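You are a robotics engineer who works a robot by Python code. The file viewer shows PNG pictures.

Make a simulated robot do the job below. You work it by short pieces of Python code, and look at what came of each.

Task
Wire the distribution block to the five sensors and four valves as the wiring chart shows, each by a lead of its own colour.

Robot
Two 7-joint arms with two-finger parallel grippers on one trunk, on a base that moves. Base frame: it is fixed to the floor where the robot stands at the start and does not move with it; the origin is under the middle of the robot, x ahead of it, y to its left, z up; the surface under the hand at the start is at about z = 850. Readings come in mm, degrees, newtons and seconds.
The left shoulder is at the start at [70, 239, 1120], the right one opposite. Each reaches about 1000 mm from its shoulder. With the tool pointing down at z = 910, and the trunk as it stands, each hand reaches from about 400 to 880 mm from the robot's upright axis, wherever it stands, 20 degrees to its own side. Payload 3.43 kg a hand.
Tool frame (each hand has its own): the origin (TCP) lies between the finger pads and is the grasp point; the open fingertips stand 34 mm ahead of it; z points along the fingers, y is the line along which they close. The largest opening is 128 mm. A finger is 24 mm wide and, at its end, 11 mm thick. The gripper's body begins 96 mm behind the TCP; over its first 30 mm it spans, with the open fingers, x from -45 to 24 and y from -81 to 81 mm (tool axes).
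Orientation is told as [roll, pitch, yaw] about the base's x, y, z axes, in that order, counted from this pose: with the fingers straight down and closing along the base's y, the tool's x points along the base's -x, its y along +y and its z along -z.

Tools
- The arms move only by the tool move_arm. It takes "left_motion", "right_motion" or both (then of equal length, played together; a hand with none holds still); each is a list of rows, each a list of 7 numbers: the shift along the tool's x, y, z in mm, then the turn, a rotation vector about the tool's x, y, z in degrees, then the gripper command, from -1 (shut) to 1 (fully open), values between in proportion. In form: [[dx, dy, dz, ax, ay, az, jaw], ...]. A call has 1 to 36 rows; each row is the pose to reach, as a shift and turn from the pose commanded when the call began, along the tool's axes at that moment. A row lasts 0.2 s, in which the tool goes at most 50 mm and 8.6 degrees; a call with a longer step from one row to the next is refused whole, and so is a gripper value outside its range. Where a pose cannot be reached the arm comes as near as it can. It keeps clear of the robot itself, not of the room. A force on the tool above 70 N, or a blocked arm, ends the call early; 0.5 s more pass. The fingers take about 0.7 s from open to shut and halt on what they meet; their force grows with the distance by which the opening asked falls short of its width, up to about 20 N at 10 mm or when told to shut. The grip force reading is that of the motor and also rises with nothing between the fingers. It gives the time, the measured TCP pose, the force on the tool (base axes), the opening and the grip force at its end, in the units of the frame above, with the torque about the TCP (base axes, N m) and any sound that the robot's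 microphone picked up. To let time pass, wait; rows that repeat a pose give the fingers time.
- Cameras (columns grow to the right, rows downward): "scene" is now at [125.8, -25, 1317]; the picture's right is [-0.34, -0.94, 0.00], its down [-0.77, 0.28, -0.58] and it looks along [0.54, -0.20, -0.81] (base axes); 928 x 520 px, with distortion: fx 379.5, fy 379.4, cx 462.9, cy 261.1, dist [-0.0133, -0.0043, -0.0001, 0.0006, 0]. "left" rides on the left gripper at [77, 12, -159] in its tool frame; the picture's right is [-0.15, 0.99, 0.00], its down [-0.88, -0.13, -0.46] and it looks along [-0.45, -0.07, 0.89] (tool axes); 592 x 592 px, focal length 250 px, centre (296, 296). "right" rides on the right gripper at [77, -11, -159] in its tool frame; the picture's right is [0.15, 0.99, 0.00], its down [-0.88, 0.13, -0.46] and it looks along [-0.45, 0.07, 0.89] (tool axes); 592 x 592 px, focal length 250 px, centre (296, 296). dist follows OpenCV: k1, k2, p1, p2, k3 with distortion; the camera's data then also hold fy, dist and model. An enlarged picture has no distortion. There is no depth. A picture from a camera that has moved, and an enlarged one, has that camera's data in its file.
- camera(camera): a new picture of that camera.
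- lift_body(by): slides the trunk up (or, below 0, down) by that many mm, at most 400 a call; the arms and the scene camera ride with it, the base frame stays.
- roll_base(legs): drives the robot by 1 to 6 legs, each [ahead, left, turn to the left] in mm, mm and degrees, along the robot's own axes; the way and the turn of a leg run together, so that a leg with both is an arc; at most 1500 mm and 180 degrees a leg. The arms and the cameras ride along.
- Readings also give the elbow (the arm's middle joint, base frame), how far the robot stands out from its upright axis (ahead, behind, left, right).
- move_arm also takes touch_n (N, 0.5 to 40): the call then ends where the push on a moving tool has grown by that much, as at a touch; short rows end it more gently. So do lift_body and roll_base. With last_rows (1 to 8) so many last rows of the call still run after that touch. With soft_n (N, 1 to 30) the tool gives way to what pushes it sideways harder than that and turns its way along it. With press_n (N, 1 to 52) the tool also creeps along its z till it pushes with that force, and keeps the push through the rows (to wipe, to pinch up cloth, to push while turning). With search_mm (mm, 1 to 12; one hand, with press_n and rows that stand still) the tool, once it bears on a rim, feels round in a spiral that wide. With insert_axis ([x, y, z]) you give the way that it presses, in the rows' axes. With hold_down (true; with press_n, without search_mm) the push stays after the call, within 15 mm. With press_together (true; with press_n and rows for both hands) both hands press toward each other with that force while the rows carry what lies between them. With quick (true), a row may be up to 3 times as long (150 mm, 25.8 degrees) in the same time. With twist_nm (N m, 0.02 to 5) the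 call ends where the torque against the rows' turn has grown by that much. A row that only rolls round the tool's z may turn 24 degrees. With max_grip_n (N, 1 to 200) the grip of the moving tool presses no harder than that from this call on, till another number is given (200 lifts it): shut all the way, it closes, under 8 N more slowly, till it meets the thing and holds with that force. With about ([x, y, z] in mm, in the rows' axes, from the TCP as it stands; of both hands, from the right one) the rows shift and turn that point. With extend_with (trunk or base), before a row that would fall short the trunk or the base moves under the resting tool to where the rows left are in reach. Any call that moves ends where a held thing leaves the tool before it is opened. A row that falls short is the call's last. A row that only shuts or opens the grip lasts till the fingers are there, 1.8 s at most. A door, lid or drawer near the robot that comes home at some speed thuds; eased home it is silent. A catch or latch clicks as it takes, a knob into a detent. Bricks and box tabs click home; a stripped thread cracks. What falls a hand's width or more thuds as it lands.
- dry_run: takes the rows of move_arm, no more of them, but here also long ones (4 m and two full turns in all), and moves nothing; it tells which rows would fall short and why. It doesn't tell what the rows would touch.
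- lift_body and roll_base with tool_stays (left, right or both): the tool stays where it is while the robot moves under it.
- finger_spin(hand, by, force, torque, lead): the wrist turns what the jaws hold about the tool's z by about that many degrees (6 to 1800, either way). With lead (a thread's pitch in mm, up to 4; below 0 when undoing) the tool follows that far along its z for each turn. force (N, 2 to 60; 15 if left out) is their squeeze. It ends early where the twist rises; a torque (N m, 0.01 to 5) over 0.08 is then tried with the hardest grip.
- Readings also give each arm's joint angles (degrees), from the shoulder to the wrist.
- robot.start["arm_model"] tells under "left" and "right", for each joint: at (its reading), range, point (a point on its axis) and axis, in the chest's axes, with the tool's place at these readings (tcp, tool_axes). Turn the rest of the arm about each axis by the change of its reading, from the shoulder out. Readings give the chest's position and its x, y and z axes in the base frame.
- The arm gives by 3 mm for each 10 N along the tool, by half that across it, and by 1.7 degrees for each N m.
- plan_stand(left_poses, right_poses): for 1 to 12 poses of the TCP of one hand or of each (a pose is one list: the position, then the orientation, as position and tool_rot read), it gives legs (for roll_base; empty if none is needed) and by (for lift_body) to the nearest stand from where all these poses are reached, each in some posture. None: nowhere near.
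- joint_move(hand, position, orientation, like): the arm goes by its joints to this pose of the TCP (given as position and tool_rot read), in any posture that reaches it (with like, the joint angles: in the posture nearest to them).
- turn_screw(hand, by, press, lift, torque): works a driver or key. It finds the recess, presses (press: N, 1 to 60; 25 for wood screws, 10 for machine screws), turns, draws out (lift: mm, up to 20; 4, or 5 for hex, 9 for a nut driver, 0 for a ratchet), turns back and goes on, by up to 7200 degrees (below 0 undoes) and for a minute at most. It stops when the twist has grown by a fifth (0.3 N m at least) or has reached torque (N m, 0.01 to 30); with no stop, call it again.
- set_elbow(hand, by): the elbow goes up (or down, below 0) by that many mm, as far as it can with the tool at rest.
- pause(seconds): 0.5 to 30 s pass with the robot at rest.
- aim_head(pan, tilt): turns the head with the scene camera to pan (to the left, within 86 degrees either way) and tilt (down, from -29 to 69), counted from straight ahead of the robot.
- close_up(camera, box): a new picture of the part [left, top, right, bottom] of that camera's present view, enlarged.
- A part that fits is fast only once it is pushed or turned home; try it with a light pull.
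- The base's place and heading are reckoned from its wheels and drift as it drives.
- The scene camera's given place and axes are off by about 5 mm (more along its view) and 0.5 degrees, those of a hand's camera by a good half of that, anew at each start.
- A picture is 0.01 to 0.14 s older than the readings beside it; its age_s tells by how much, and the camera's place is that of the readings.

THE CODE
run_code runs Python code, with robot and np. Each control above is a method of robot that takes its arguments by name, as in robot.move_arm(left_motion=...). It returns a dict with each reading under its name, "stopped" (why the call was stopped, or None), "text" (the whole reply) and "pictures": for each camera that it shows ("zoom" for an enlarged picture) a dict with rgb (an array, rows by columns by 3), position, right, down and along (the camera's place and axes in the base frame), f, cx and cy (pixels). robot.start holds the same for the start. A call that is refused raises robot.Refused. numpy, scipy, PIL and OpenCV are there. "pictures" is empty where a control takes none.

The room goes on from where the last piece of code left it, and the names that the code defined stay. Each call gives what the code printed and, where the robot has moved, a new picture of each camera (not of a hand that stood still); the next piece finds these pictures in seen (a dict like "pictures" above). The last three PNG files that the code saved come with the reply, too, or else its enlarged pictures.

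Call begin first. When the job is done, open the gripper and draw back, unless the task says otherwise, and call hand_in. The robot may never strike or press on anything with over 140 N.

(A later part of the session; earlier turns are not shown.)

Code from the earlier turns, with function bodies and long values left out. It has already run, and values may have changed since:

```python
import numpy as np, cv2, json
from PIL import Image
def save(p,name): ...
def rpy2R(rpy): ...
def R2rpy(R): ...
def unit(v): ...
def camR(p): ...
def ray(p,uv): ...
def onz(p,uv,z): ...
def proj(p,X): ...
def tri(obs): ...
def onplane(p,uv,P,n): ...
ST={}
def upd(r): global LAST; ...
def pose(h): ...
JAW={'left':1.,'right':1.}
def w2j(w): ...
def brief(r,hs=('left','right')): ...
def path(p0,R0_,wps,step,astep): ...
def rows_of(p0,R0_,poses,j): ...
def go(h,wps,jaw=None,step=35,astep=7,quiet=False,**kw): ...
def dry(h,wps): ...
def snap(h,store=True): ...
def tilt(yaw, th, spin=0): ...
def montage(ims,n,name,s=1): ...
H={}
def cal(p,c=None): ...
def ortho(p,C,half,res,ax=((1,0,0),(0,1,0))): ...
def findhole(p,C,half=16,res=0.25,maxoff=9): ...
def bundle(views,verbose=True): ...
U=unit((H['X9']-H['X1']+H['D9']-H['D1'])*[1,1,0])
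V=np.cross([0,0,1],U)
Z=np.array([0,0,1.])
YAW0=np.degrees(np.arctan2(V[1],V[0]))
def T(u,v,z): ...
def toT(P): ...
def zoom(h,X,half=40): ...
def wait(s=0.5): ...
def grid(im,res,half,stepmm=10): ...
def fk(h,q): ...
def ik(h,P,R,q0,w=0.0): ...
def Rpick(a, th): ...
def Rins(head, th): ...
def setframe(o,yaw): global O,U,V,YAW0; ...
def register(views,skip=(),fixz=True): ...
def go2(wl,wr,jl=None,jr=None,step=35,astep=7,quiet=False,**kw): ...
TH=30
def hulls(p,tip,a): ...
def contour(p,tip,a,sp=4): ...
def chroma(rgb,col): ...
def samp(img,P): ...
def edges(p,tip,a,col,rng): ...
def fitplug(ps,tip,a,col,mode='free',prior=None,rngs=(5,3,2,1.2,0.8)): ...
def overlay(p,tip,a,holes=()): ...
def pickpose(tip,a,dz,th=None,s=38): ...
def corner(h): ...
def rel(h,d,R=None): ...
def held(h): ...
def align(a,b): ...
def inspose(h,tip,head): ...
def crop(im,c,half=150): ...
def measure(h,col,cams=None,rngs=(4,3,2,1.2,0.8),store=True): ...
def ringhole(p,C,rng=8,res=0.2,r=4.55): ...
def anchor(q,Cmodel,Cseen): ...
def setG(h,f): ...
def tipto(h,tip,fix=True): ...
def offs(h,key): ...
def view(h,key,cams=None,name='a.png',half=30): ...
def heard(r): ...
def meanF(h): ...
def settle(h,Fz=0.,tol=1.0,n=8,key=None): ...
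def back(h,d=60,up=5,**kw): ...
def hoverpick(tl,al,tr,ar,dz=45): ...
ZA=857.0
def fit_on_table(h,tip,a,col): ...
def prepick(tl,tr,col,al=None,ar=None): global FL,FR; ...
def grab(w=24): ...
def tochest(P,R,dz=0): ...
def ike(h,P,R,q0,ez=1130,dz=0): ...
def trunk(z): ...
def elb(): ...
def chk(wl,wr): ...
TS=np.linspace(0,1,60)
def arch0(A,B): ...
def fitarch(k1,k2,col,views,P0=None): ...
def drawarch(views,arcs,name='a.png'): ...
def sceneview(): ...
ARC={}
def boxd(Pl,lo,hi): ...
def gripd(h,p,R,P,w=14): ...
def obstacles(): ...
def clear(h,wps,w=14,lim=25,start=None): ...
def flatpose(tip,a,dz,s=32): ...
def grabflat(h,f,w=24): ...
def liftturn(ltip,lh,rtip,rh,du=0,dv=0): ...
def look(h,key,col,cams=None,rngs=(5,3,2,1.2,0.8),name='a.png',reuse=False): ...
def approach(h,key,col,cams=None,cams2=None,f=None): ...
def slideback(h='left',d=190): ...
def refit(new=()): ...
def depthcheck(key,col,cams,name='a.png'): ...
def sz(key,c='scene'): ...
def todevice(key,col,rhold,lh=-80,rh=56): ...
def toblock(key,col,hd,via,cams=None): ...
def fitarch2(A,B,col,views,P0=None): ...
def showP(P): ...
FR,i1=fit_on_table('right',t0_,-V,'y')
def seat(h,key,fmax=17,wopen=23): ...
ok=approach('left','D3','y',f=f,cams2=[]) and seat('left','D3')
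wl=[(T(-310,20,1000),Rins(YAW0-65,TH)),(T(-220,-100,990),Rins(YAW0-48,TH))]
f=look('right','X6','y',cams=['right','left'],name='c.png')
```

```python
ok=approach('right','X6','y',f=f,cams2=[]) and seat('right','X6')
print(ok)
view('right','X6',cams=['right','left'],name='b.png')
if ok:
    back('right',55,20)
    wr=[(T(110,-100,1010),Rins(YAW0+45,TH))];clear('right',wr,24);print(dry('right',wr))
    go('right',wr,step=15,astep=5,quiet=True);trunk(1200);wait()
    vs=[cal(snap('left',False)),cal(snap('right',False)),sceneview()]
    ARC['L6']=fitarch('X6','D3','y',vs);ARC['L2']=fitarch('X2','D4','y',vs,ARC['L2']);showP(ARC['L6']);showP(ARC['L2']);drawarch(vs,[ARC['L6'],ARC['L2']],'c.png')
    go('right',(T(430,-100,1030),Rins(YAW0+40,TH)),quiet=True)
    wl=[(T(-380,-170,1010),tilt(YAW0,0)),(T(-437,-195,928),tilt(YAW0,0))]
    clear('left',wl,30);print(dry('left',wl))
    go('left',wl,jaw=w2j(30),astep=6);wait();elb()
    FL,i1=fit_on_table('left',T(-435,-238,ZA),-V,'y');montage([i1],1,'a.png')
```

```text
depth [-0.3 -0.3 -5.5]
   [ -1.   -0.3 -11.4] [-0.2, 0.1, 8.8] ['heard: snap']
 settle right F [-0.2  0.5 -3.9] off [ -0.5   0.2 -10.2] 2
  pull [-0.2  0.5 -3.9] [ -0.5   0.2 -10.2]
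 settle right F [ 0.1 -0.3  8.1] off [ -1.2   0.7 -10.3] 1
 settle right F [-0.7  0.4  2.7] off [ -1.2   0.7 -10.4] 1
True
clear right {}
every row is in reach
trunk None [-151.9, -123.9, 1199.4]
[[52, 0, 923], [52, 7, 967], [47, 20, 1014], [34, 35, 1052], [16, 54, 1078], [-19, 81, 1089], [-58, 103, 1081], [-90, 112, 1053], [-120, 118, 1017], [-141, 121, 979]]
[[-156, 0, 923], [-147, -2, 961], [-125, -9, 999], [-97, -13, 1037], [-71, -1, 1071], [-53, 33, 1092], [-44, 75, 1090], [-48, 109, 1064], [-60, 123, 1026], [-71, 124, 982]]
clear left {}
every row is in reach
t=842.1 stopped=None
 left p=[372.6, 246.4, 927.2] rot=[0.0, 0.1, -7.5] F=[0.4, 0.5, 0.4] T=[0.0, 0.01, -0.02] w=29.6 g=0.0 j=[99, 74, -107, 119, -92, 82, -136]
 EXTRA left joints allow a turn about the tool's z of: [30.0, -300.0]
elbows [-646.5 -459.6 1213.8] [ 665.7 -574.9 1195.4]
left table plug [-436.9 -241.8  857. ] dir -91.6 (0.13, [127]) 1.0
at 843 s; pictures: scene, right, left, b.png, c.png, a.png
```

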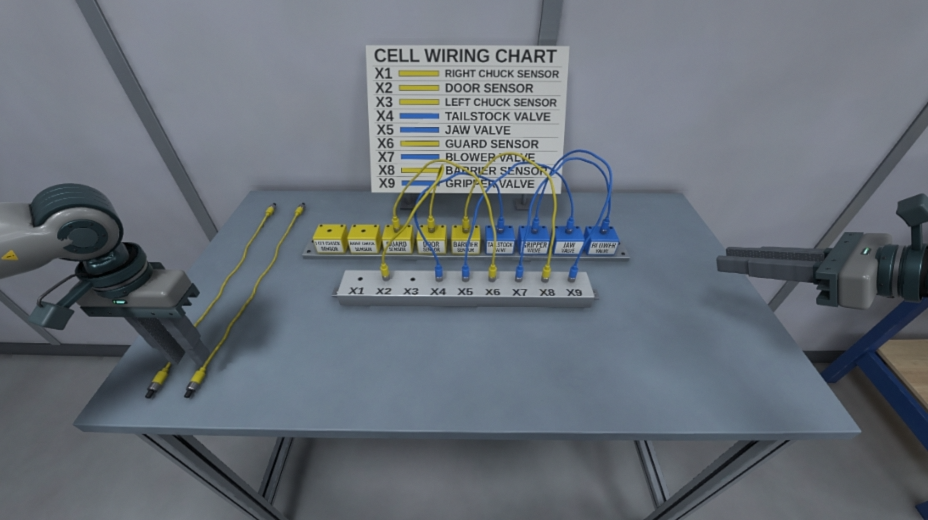

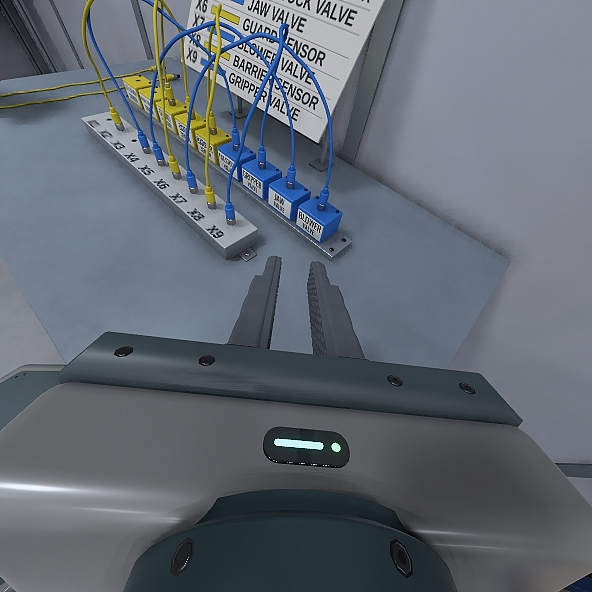

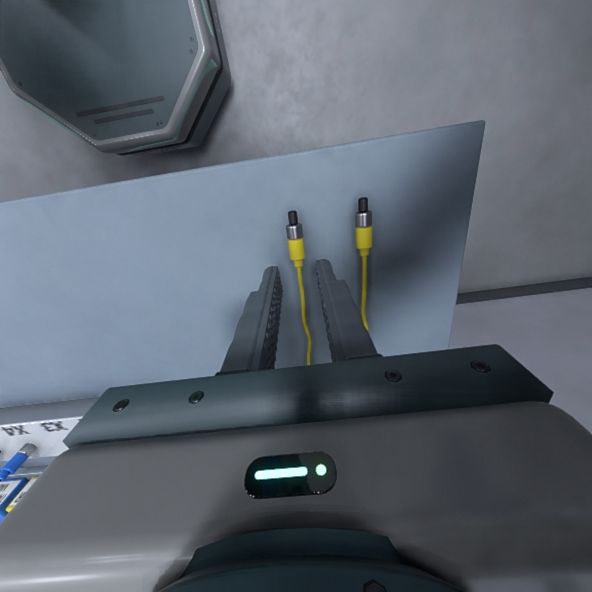

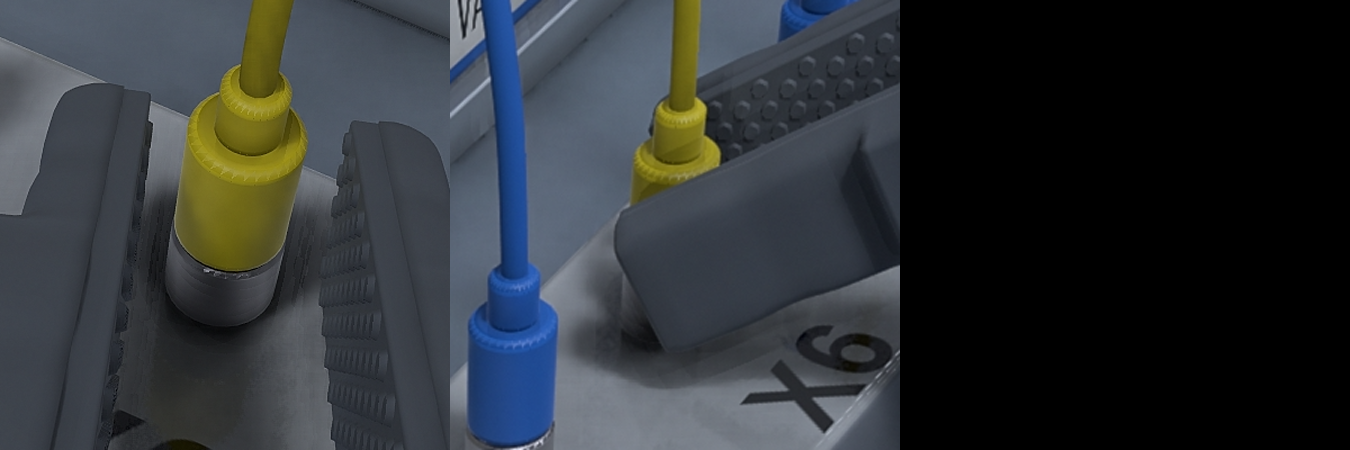

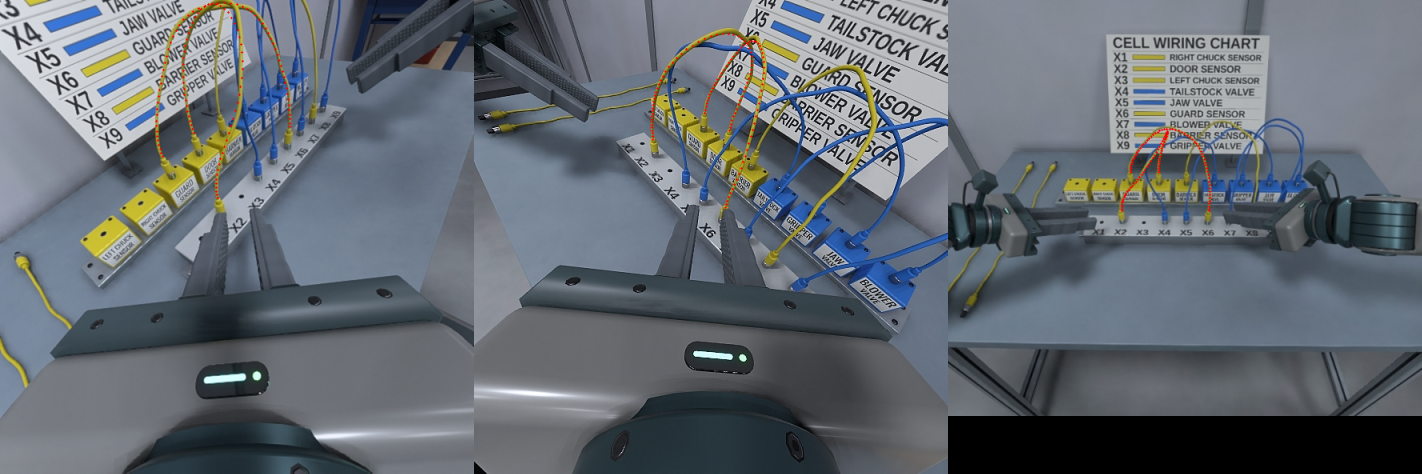

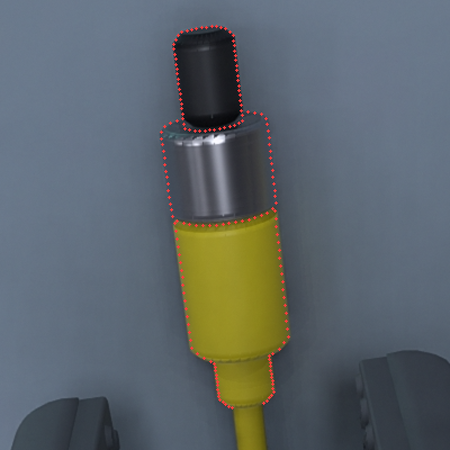

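```python
def fetchleft(F):
    if not grabflat('left',F): return False
    p,R=pose('left');u0,v0,_=toT(p)
    go('left',[(T(u0,v0,920),R),(T(u0,-205,1080),R)],step=15,quiet=True)
    upd(robot.lift_body(by=200));R=pose('left')[1];R2=Rpick(-U,0)
    wl=[(T(u0,-235,1300),R),(T(u0+90,-200,1300),R2),(T(-130,-160,1230),R2)]
    t=dry('left',wl);print(t)
    if 'every row' not in t: return False
    go('left',wl,step=12,astep=4,quiet=True);wait()
    return True
if fetchleft(FL):
    upd(robot.lift_body(by=-100));R=Rpick(-U,0)
    go('left',[(T(40,-150,1080),R)],step=15,quiet=True)
    r=upd(robot.lift_body(by=-100,tool_stays='left'));brief(r)
```

```text
left touch [-435.6 -210.7  850.7]
13.8
every row is in reach
t=874.2 stopped=None
 left p=[355.3, -234.1, 1079.8] rot=[-0.3, -0.1, 82.4] F=[0.4, -0.7, -0.4] T=[-0.01, -0.01, 0.0] w=13.8 g=20.1 j=[110, 12, -96, 102, -72, 84, -2]
 right p=[353.8, -627.4, 1029.1] rot=[-0.9, 60.1, -148.5] F=[-0.3, 0.2, -0.1] T=[0.01, 0.02, 0.01] w=23.2 g=0.0 j=[98, 92, -106, 115, -62, 27, -37]
at 874 s; pictures: scene, left
```

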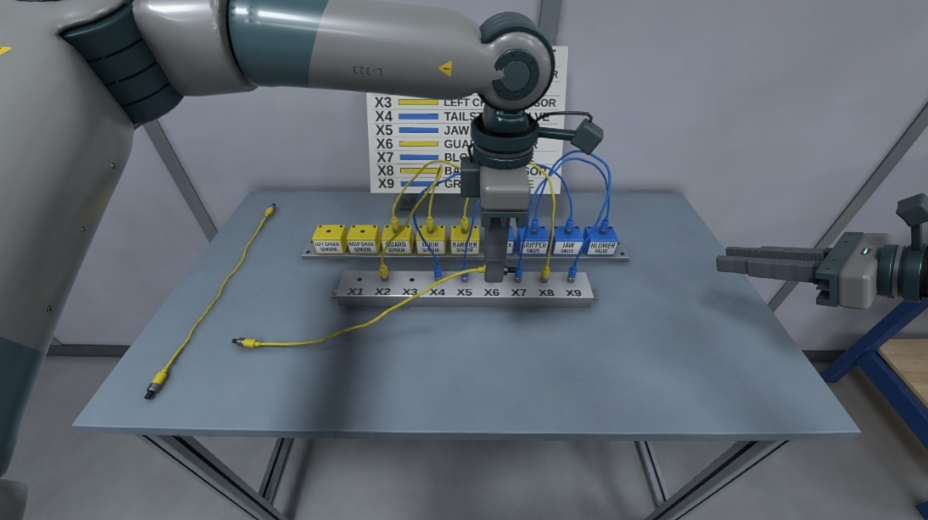

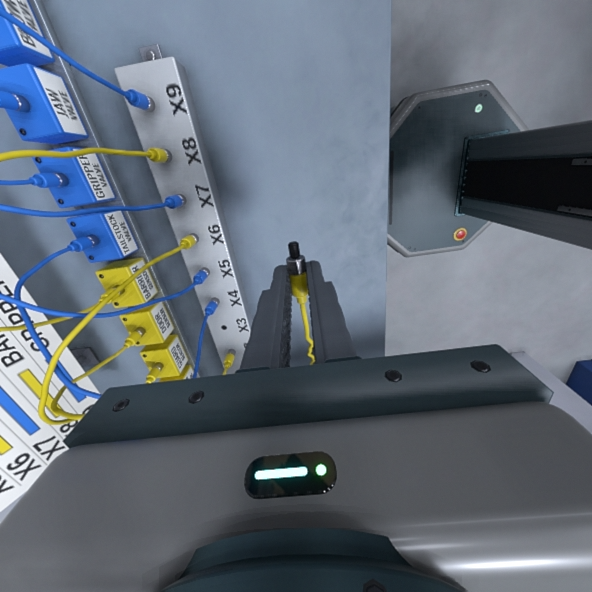

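```python
def laydown():
    R=Rpick(-U,0)
    go('left',[(T(120,-150,950),R),(T(190,-150,895),R)],step=12,quiet=True)
    go('left',(T(191,-150,880),R),step=1.2,touch_n=2.5,quiet=True)
    go('left',rel('left',[0,0,0.5]),jaw=w2j(30),quiet=True);wait()
    go('left',[rel('left',[0,0,70])],step=15,quiet=True)
    wl=[(T(-240,-150,980),Rpick(-U,TH))];wr=[(T(220,-150,990),Rpick(U,TH))]
    clear('left',wl,30);clear('right',wr,30)
    go('left',wl,astep=6,quiet=True)
    print(dry('right',wr));go('right',wr,jaw=w2j(30),astep=6,quiet=True);wait()
laydown()
```

```text
t=881.7 stopped=stopped in row 11 (left hand): the force on the tool changed by as much as was asked; the commanded pose now lies on the row's line, as far along as the tool got
 left p=[333.2, -381.3, 884.0] rot=[0.0, -0.1, 82.5] F=[0.7, -1.2, 0.2] T=[-0.01, -0.02, 0.05] w=13.8 g=20.1 j=[92, -10, -106, 82, -86, 74, 1]
 EXTRA left joints allow a turn about the tool's z of: [170.0, -170.0] | stopped in row 11 (left hand): the force on the tool changed by as much as was asked; the commanded pose now lies on the row's line, as far along as the tool got
clear left {}
clear right {}
every row is in reach
at 892 s; pictures: scene, right, left
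```

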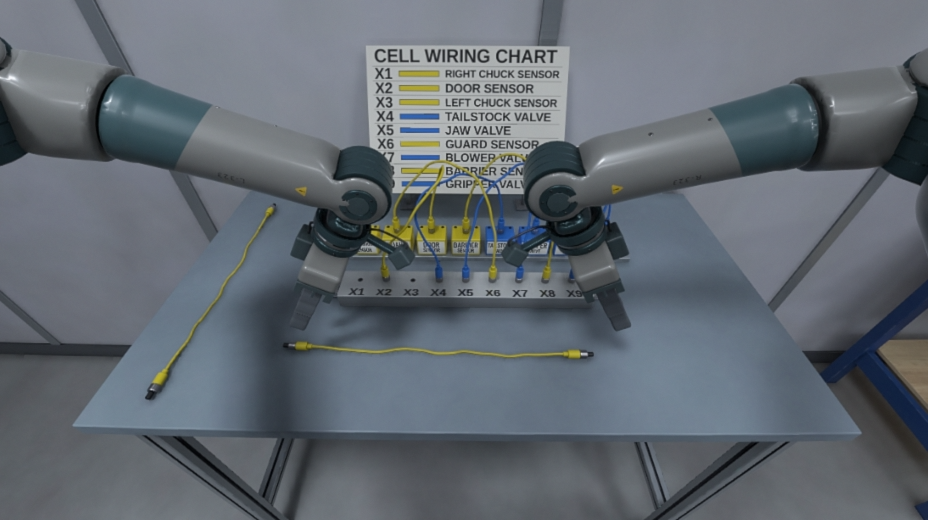

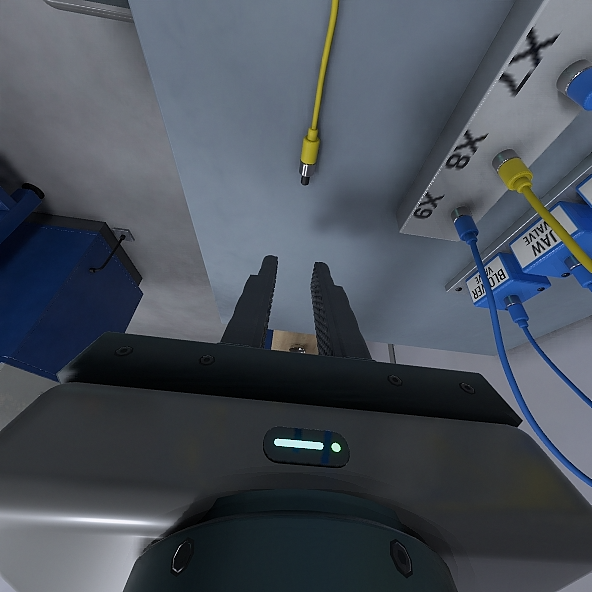

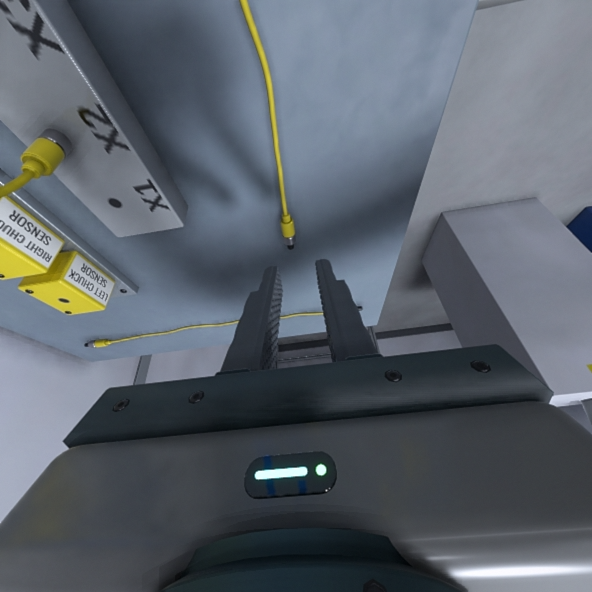

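```python
pl,pr_=cal(snap('left',False)),cal(snap('right',False))
tl=onz(pl,(290,246),ZA);tr=onz(pr_,(305,181),ZA);print(toT(tl),toT(tr))
prepick(tl,tr,'y')
Image.open('a.png').save('b.png')
f=None
if max(FL[2][0],FR[2][0])<0.3 and min(FL[2][1][0],FR[2][1][0])>80 and grab() and liftturn(T(-270,-90,1010),-78,T(0,-105,1010),50,du=-70,dv=10):
    f=todevice('D2','y',(-130,-75,1080),lh=-78,rh=58)
```

```text
[-316.1 -137.4  857. ] [ 216.2 -147.5  857. ]
t=894.0 stopped=None
 left p=[404.8, 67.3, 913.2] rot=[0.0, -30.0, 82.3] F=[-0.2, -0.8, -0.1] T=[-0.01, -0.01, -0.01] w=29.5 g=0.1 j=[103, 30, -122, 114, -95, 92, -8]
 right p=[339.1, -358.9, 915.2] rot=[0.2, -29.9, -97.7] F=[-0.6, 0.7, 0.0] T=[0.0, -0.03, 0.02] w=29.8 g=0.0 j=[99, 20, -115, 111, -90, 96, 0]
 EXTRA left joints allow a turn about the tool's z of: [160.0, -180.0] | right joints allow a turn about the tool's z of: [170.0, -170.0]
left table plug [-319.5 -138.2  857. ] dir 177.5 (0.14, [93]) 0.98
right table plug [ 219.4 -147.8  857. ] dir -0.1 (0.08, [98]) 0.91
left touch [-281.3 -139.2  851.1]
right touch [ 179.5 -148.5  850.5]
widths 13.2 13.6
clear left {}
clear right {}
elbows [-641.8 -442.8 1209.3] [ 520.6 -275.  1165.3]
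clear left {}
clear right {}
gaps [271, 294, 283]
t=919.1 stopped=None
 left p=[653.6, 18.0, 977.0] rot=[-0.3, 60.2, 94.1] F=[0.5, 0.2, 0.0] T=[-0.01, 0.01, 0.0] w=13.2 g=19.9 j=[80, 41, -89, 56, -32, 62, -85]
 right p=[431.6, -95.9, 1126.6] rot=[0.0, 59.7, -129.8] F=[0.1, -0.6, -0.1] T=[-0.02, -0.01, 0.0] w=13.5 g=19.8 j=[89, 27, -83, 123, -130, 51, 52]
 EXTRA left joints allow a turn about the tool's z of: [90.0, -280.0] | right joints allow a turn about the tool's z of: [180.0, -280.0]
left D2 [('left', [-2.7, 0.3], 1.0), ('right', [-1.8, 1.0], 0.96), ('scene', [-0.5, 8.5], 1.0)] 
   off uvz [ 0.8 -0.8 25.2] tilt uv [-0.9  0.1] (0.15, [71, 75, 82]) in tool [-24.2  -0.7  46.6]
at 920 s; pictures: scene, right, left, b.png, a.png
```

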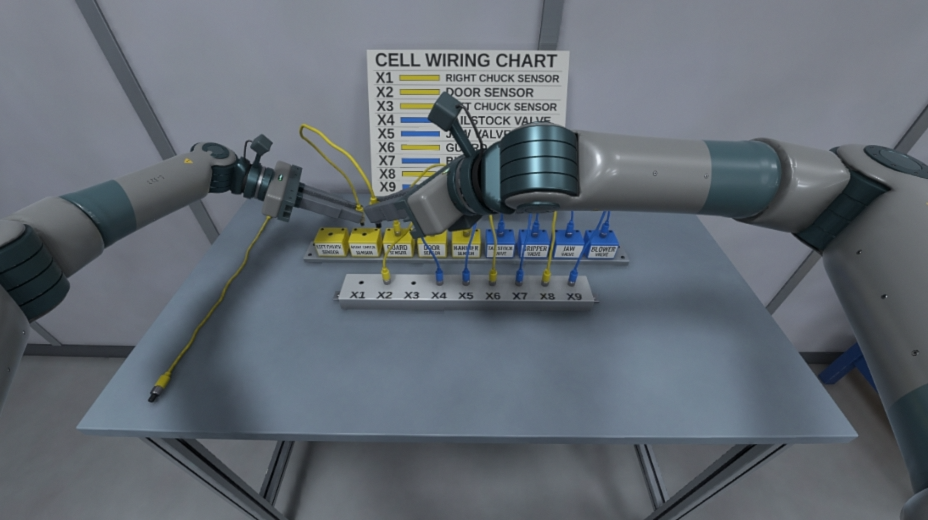

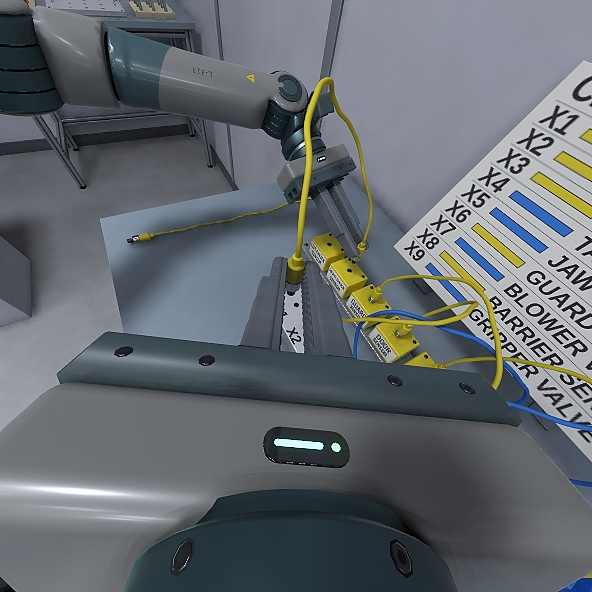

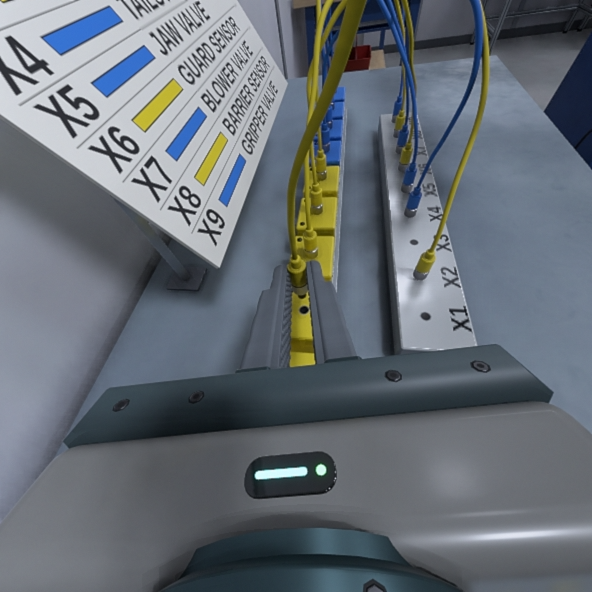

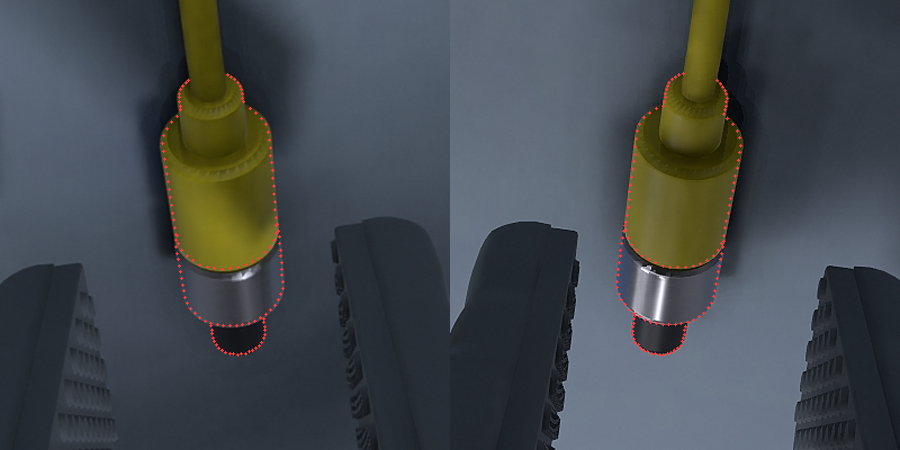

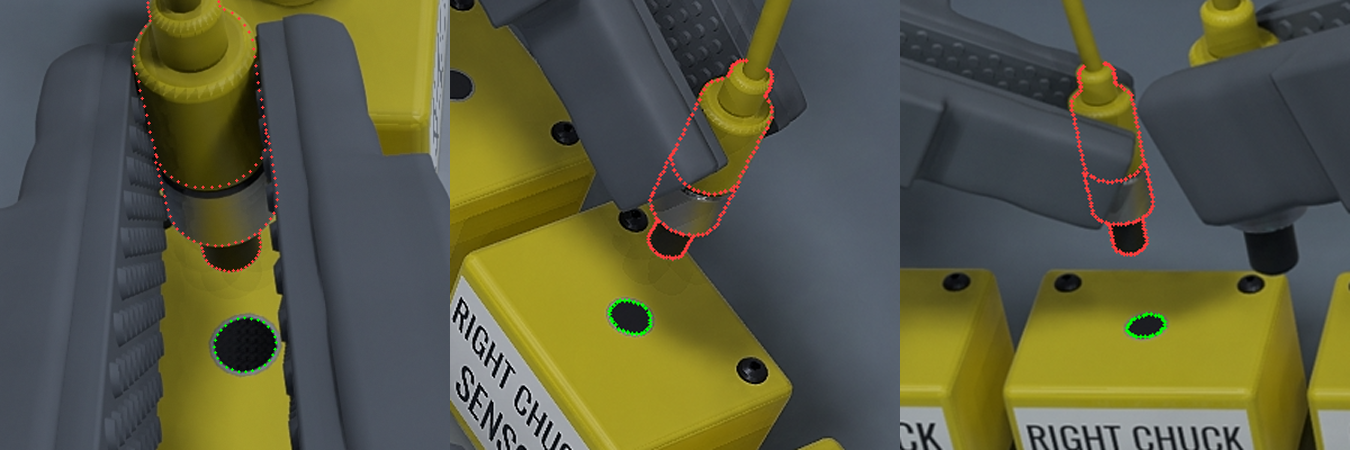

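```python
ok=approach('left','D2','y',f=f) and seat('left','D2')
print(ok)
view('left','D2',name='b.png')
if ok:
    slideback(d=150);wait()
    f=toblock('X1','y',10,(-180,-70,1060),cams=['right','left'])
```

```text
left D2 [('right', [-1.6, 0.8], 0.73), ('scene', [-0.4, 8.6], 0.89)] 
   off uvz [-0.3 -0.3  4.7] tilt uv [-0.3 -0.4] (0.07, [66, 75]) in tool [-24.2  -1.4  45.8]
 depth [-2.7 -0.2 -6.7]
   [ -0.8   0.9 -11.1] [0.2, -0.5, 8.7] ['heard: snap']
 settle left F [ 1.8 -0.7 -1.5] off [ -1.3   1.  -12.4] 2
  pull [ 1.  -0.5 -4. ] [ -1.4   1.1 -12.4]
 settle left F [-0.4  0.6  4.8] off [ -1.4   1.1 -12.5] 1
 settle left F [-1.3  0.9  2.6] off [ -1.5   1.1 -12.5] 1
True
clear right {}
every row is in reach
trunk None [-151.1, -121.0, 1127.8]
clear right {}
every row is in reach
t=956.7 stopped=None
 right p=[506.3, -8.1, 949.9] rot=[0.1, 60.1, -177.5] F=[0.0, -0.2, 0.8] T=[-0.01, 0.01, 0.0] w=13.5 g=20.1 j=[89, -5, -100, 100, -152, 90, 101]
 EXTRA right joints allow a turn about the tool's z of: [80.0, -140.0]
elbows [-518.3 -274.6 1106.1] [ 162.5 -174.3 1123.8]
right X1 [('right', [0.9, 2.3], 0.97), ('left', [-4.0, 1.7], 0.27)] 
   off uvz [-0.4 -1.6 22.4] tilt uv [-0.3  0.6] (0.09, [86]) in tool [-25.   -0.5  46.3]
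at 957 s; pictures: scene, right, left, a.png, b.png, c.png
```

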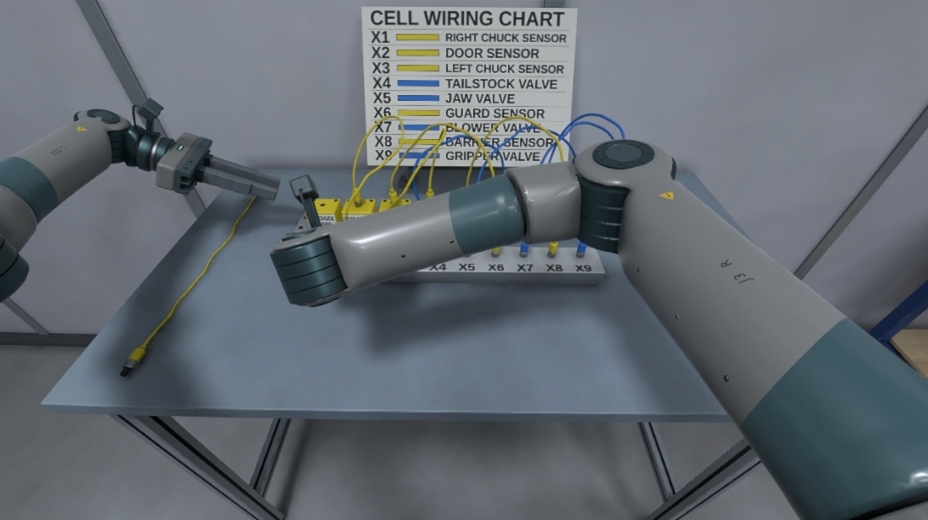

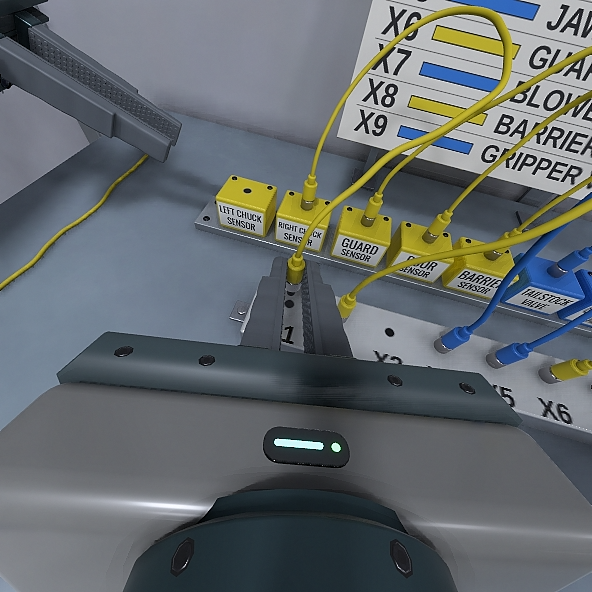

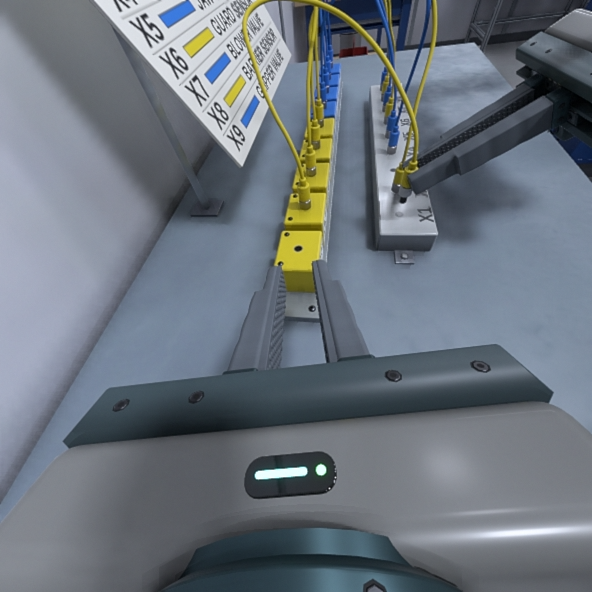

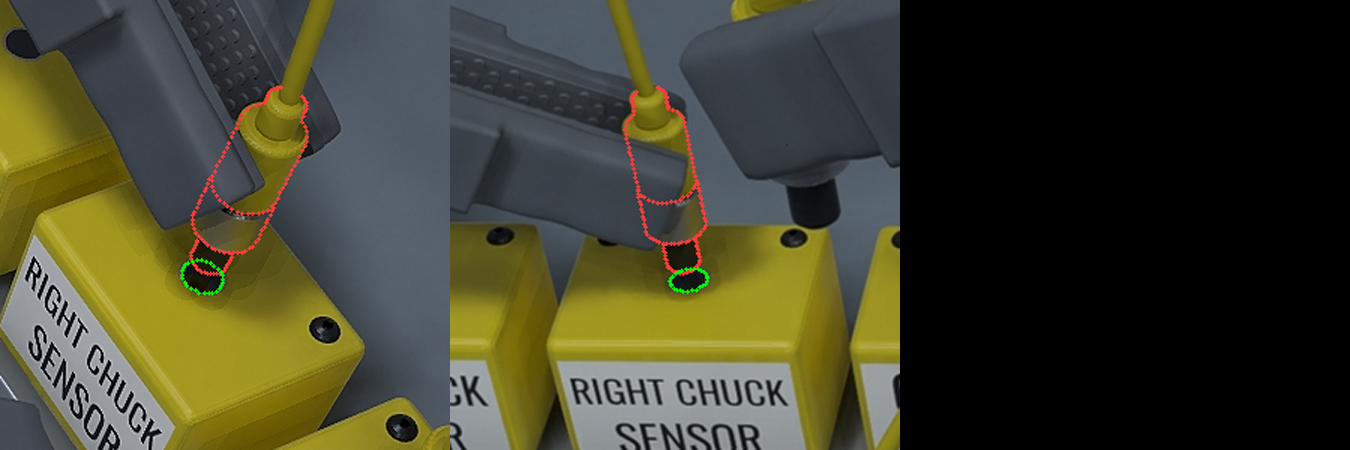

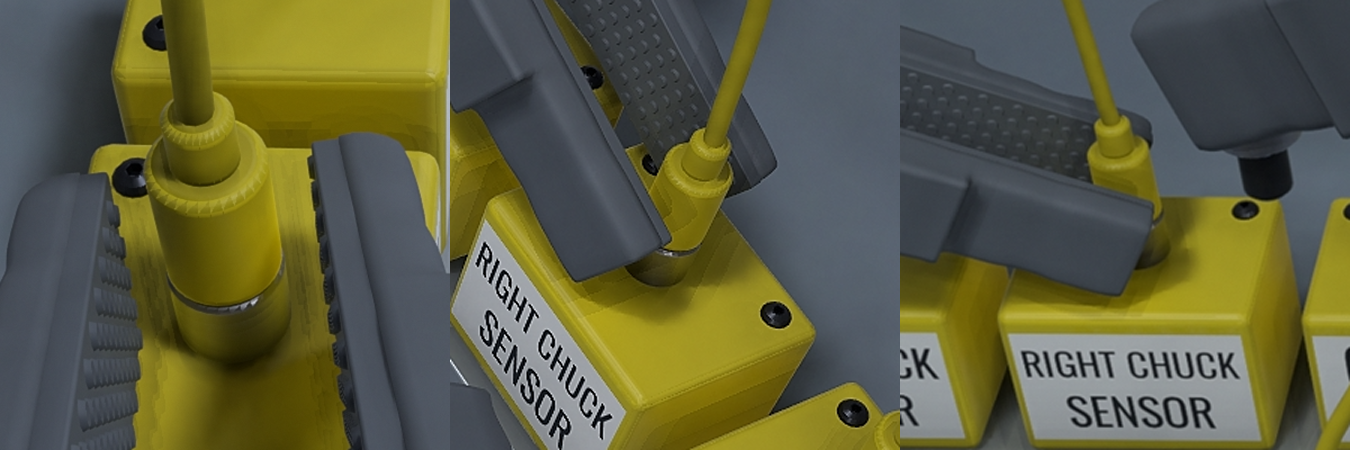

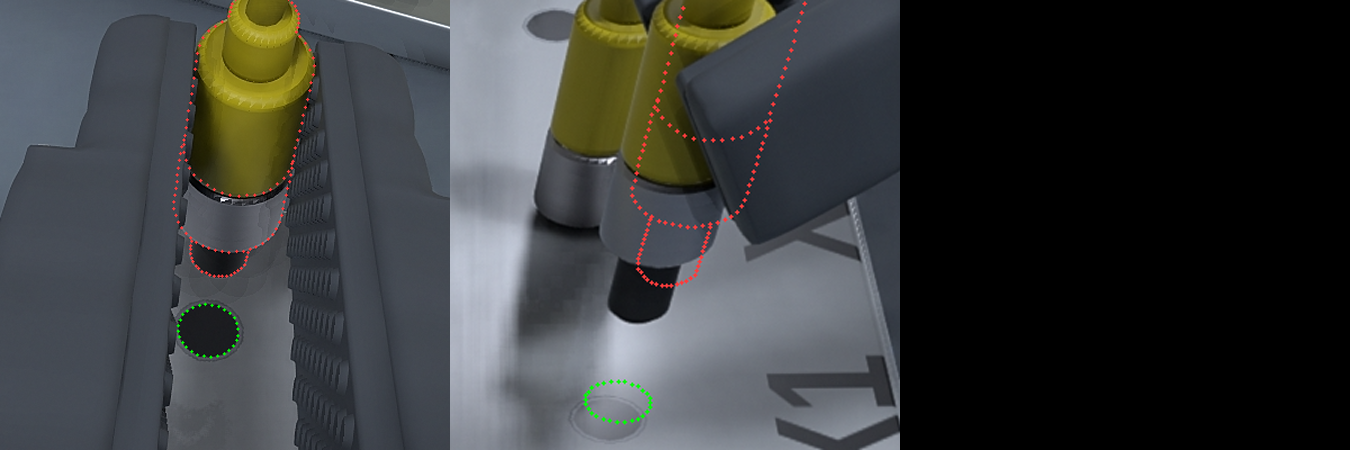

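```python
wl=[(T(-400,30,1010),Rins(YAW0-72,TH))]
print(dry('left',wl));go('left',wl,step=15,astep=5,quiet=True);wait()
f=look('right','X1','y',cams=['right','left'],name='c.png')
```

```text
every row is in reach
right X1 [('right', [0.9, 2.4], 0.97), ('left', [-2.0, 0.7], 0.99)] 
   off uvz [-0.7 -0.  19.6] tilt uv [-0.3 -0.3] (0.08, [87, 83]) in tool [-26.6  -0.3  49.4]
at 960 s; pictures: scene, left, c.png
```

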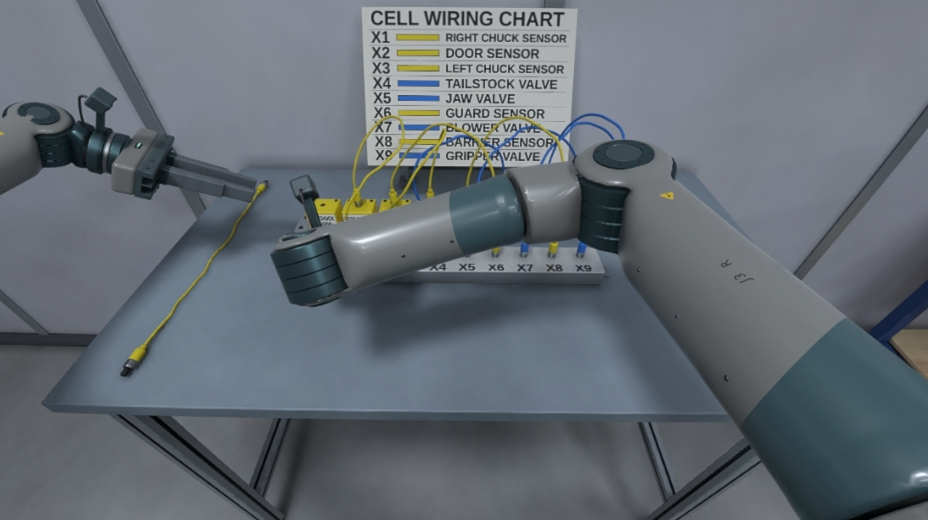

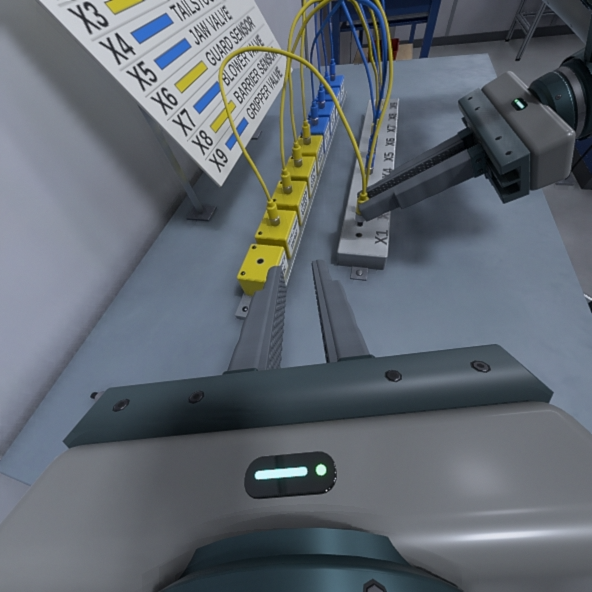

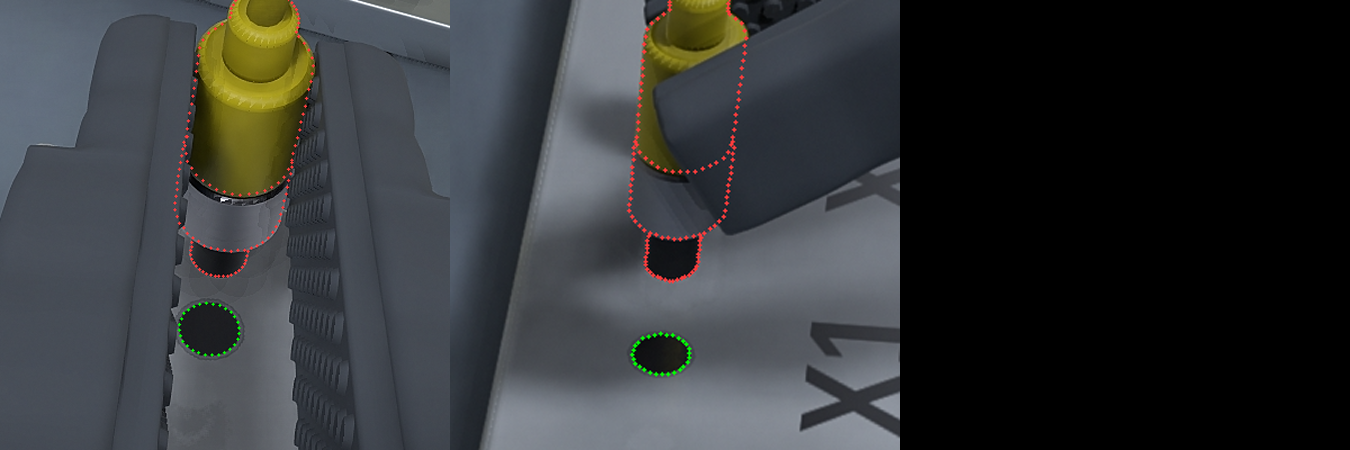

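```python
ok=approach('right','X1','y',f=f,cams2=[]) and seat('right','X1')
print(ok)
view('right','X1',cams=['right','left'],name='b.png')
if ok:
    back('right',55,20)
    wr=[(T(-180,-100,1020),Rins(YAW0+25,TH)),(T(-40,-115,1030),Rins(YAW0+50,TH))];clear('right',wr,24);print(dry('right',wr))
    go('right',wr,step=15,astep=5,quiet=True);trunk(1200);wait()
    vs=[cal(snap('left',False)),cal(snap('right',False)),sceneview()]
    P0=arch0(H['X1']+40*Z,H['D2']+40*Z);P0=P0+(70*U+30*V-25*Z)*np.sin(np.pi*TS)[:,None]**2
    ARC['L1']=fitarch('X1','D2','y',vs,P0);showP(ARC['L1']);drawarch(vs,[ARC['L1'],ARC['L6'],ARC['L2']],'c.png')
    wr=[(T(200,-125,1030),Rins(YAW0+50,TH)),(T(430,-100,1030),Rins(YAW0+40,TH))];clear('right',wr,24);print(dry('right',wr))
    go('right',wr,quiet=True)
    wl=[(T(-460,-170,1010),tilt(YAW0,0)),(T(-499,-195,928),tilt(YAW0,0))]
    clear('left',wl,30);print(dry('left',wl))
    go('left',wl,jaw=w2j(30),astep=6);wait();elb()
    FL,i1=fit_on_table('left',T(-499,-241,ZA),-V,'y');montage([i1],1,'a.png')
```

```text
depth [ 0.9 -0.  -6.6]
   [  0.1  -0.2 -11.2] [-0.2, -1.0, 9.2] ['heard: snap']
 settle right F [-0.7 -0.1 -0.6] off [  0.5   0.2 -11.9] 2
  pull [-0.   1.9 -5.4] [  0.5   0.2 -11.8]
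 settle right F [-1.2  0.2  8. ] off [  0.9   0.1 -10.9] 1
 settle right F [-0.3  0.4  0.6] off [  1.    0.  -10.9] 1
True
clear right {}
every row is in reach
trunk None [-151.7, -123.5, 1200.4]
[[-208, 0, 923], [-203, 7, 958], [-196, 23, 995], [-182, 47, 1030], [-157, 81, 1050], [-143, 123, 1062], [-152, 154, 1058], [-179, 160, 1038], [-205, 145, 1012], [-219, 127, 979]]
clear right {}
every row is in reach
clear left {}
every row is in reach
t=995.8 stopped=None
 left p=[381.5, 306.9, 927.4] rot=[-0.1, -0.2, -7.4] F=[0.1, -0.4, -0.1] T=[-0.01, -0.01, -0.01] w=29.8 g=0.1 j=[85, 80, -91, 113, -93, 85, -146]
 EXTRA left joints allow a turn about the tool's z of: [20.0, -310.0]
elbows [-656.9 -498.  1188.5] [ 671.  -576.5 1190.3]
left table plug [-500.5 -242.6  857. ] dir -90.2 (0.13, [126]) 1.0
at 996 s; pictures: scene, right, left, b.png, c.png, a.png
```

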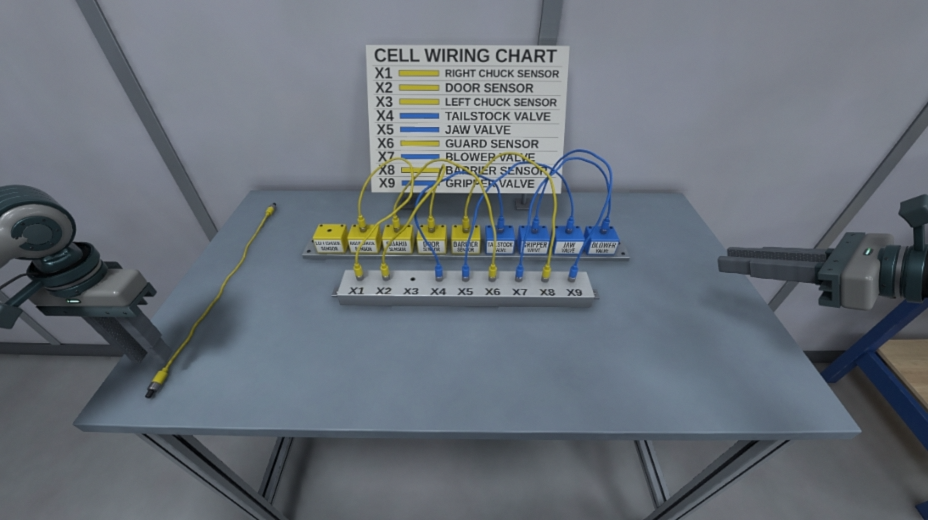

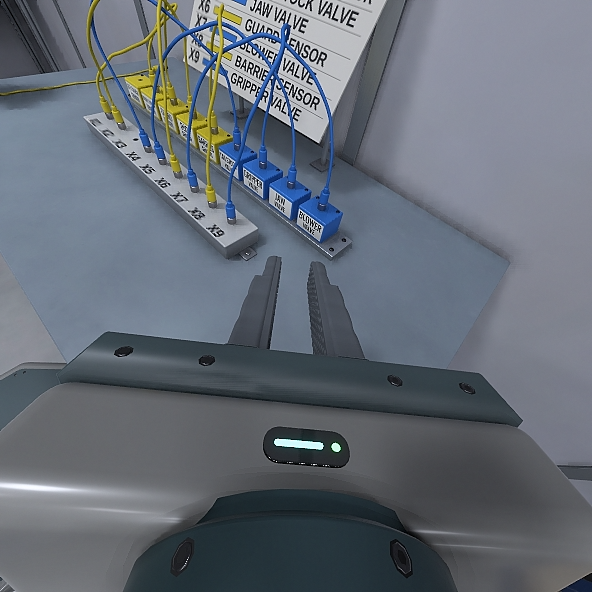

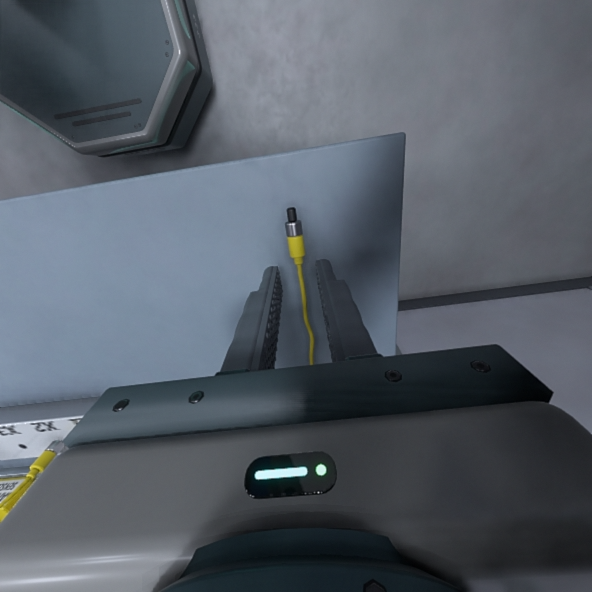

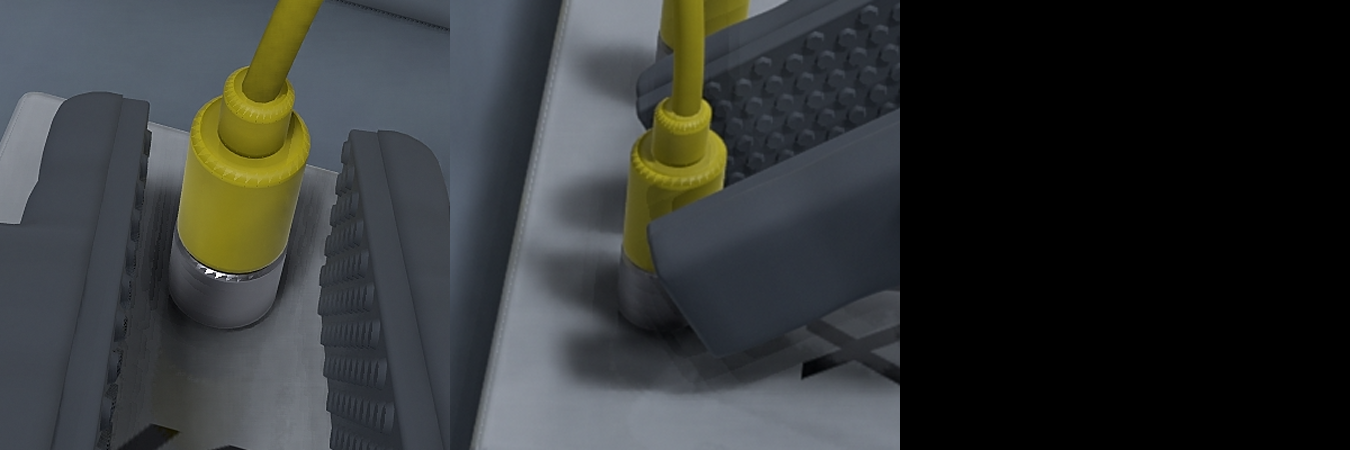

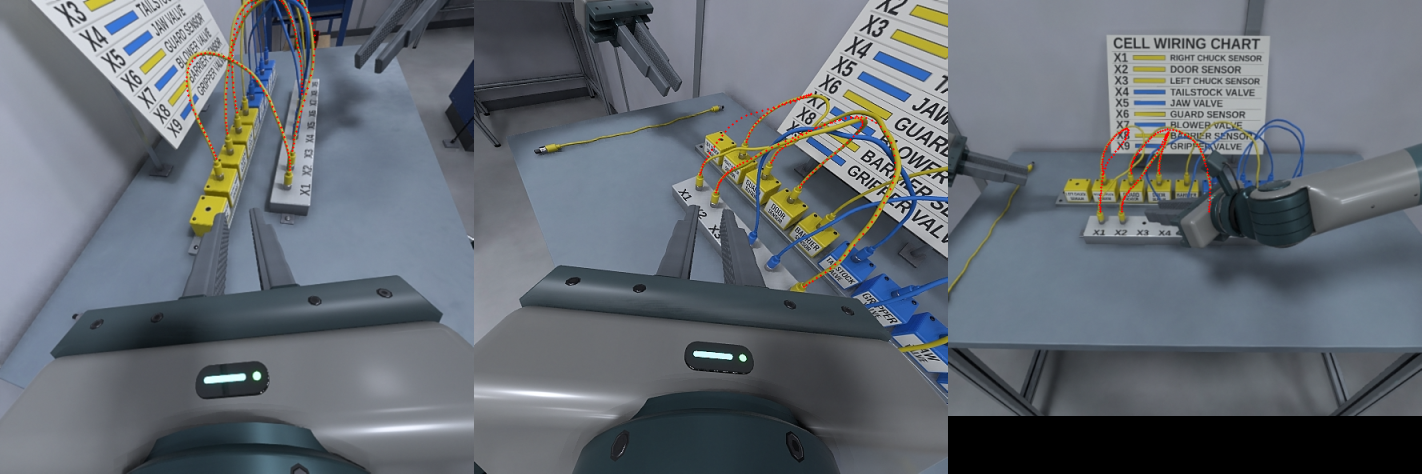

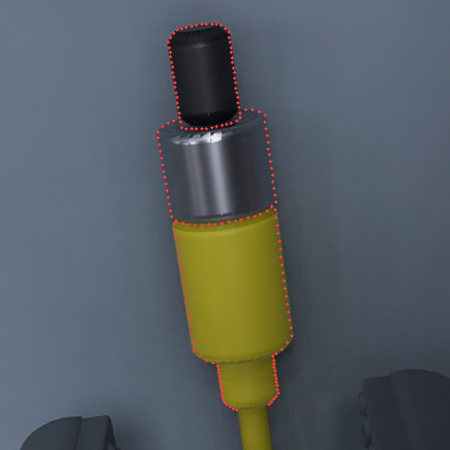

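```python
if fetchleft(FL):
    upd(robot.lift_body(by=-100));R=Rpick(-U,0)
    go('left',[(T(40,-150,1080),R)],step=15,quiet=True)
    r=upd(robot.lift_body(by=-100,tool_stays='left'));print(r['stopped'],ST['chest position'])
    laydown()
```

```text
left touch [-500.7 -209.4  850. ]
13.3
every row is in reach
None [-153.2, -126.7, 1206.7]
t=1035.9 stopped=stopped in row 12 (left hand): the force on the tool changed by as much as was asked; the commanded pose now lies on the row's line, as far along as the tool got
 left p=[333.2, -382.0, 883.9] rot=[0.2, -0.3, 83.0] F=[0.6, 0.8, -0.4] T=[-0.01, 0.0, 0.01] w=13.3 g=20.1 j=[85, -9, -97, 81, -94, 84, 1]
 EXTRA left joints allow a turn about the tool's z of: [170.0, -170.0] | stopped in row 12 (left hand): the force on the tool changed by as much as was asked; the commanded pose now lies on the row's line, as far along as the tool got
clear left {}
clear right {}
every row is in reach
at 1046 s; pictures: scene, right, left
```

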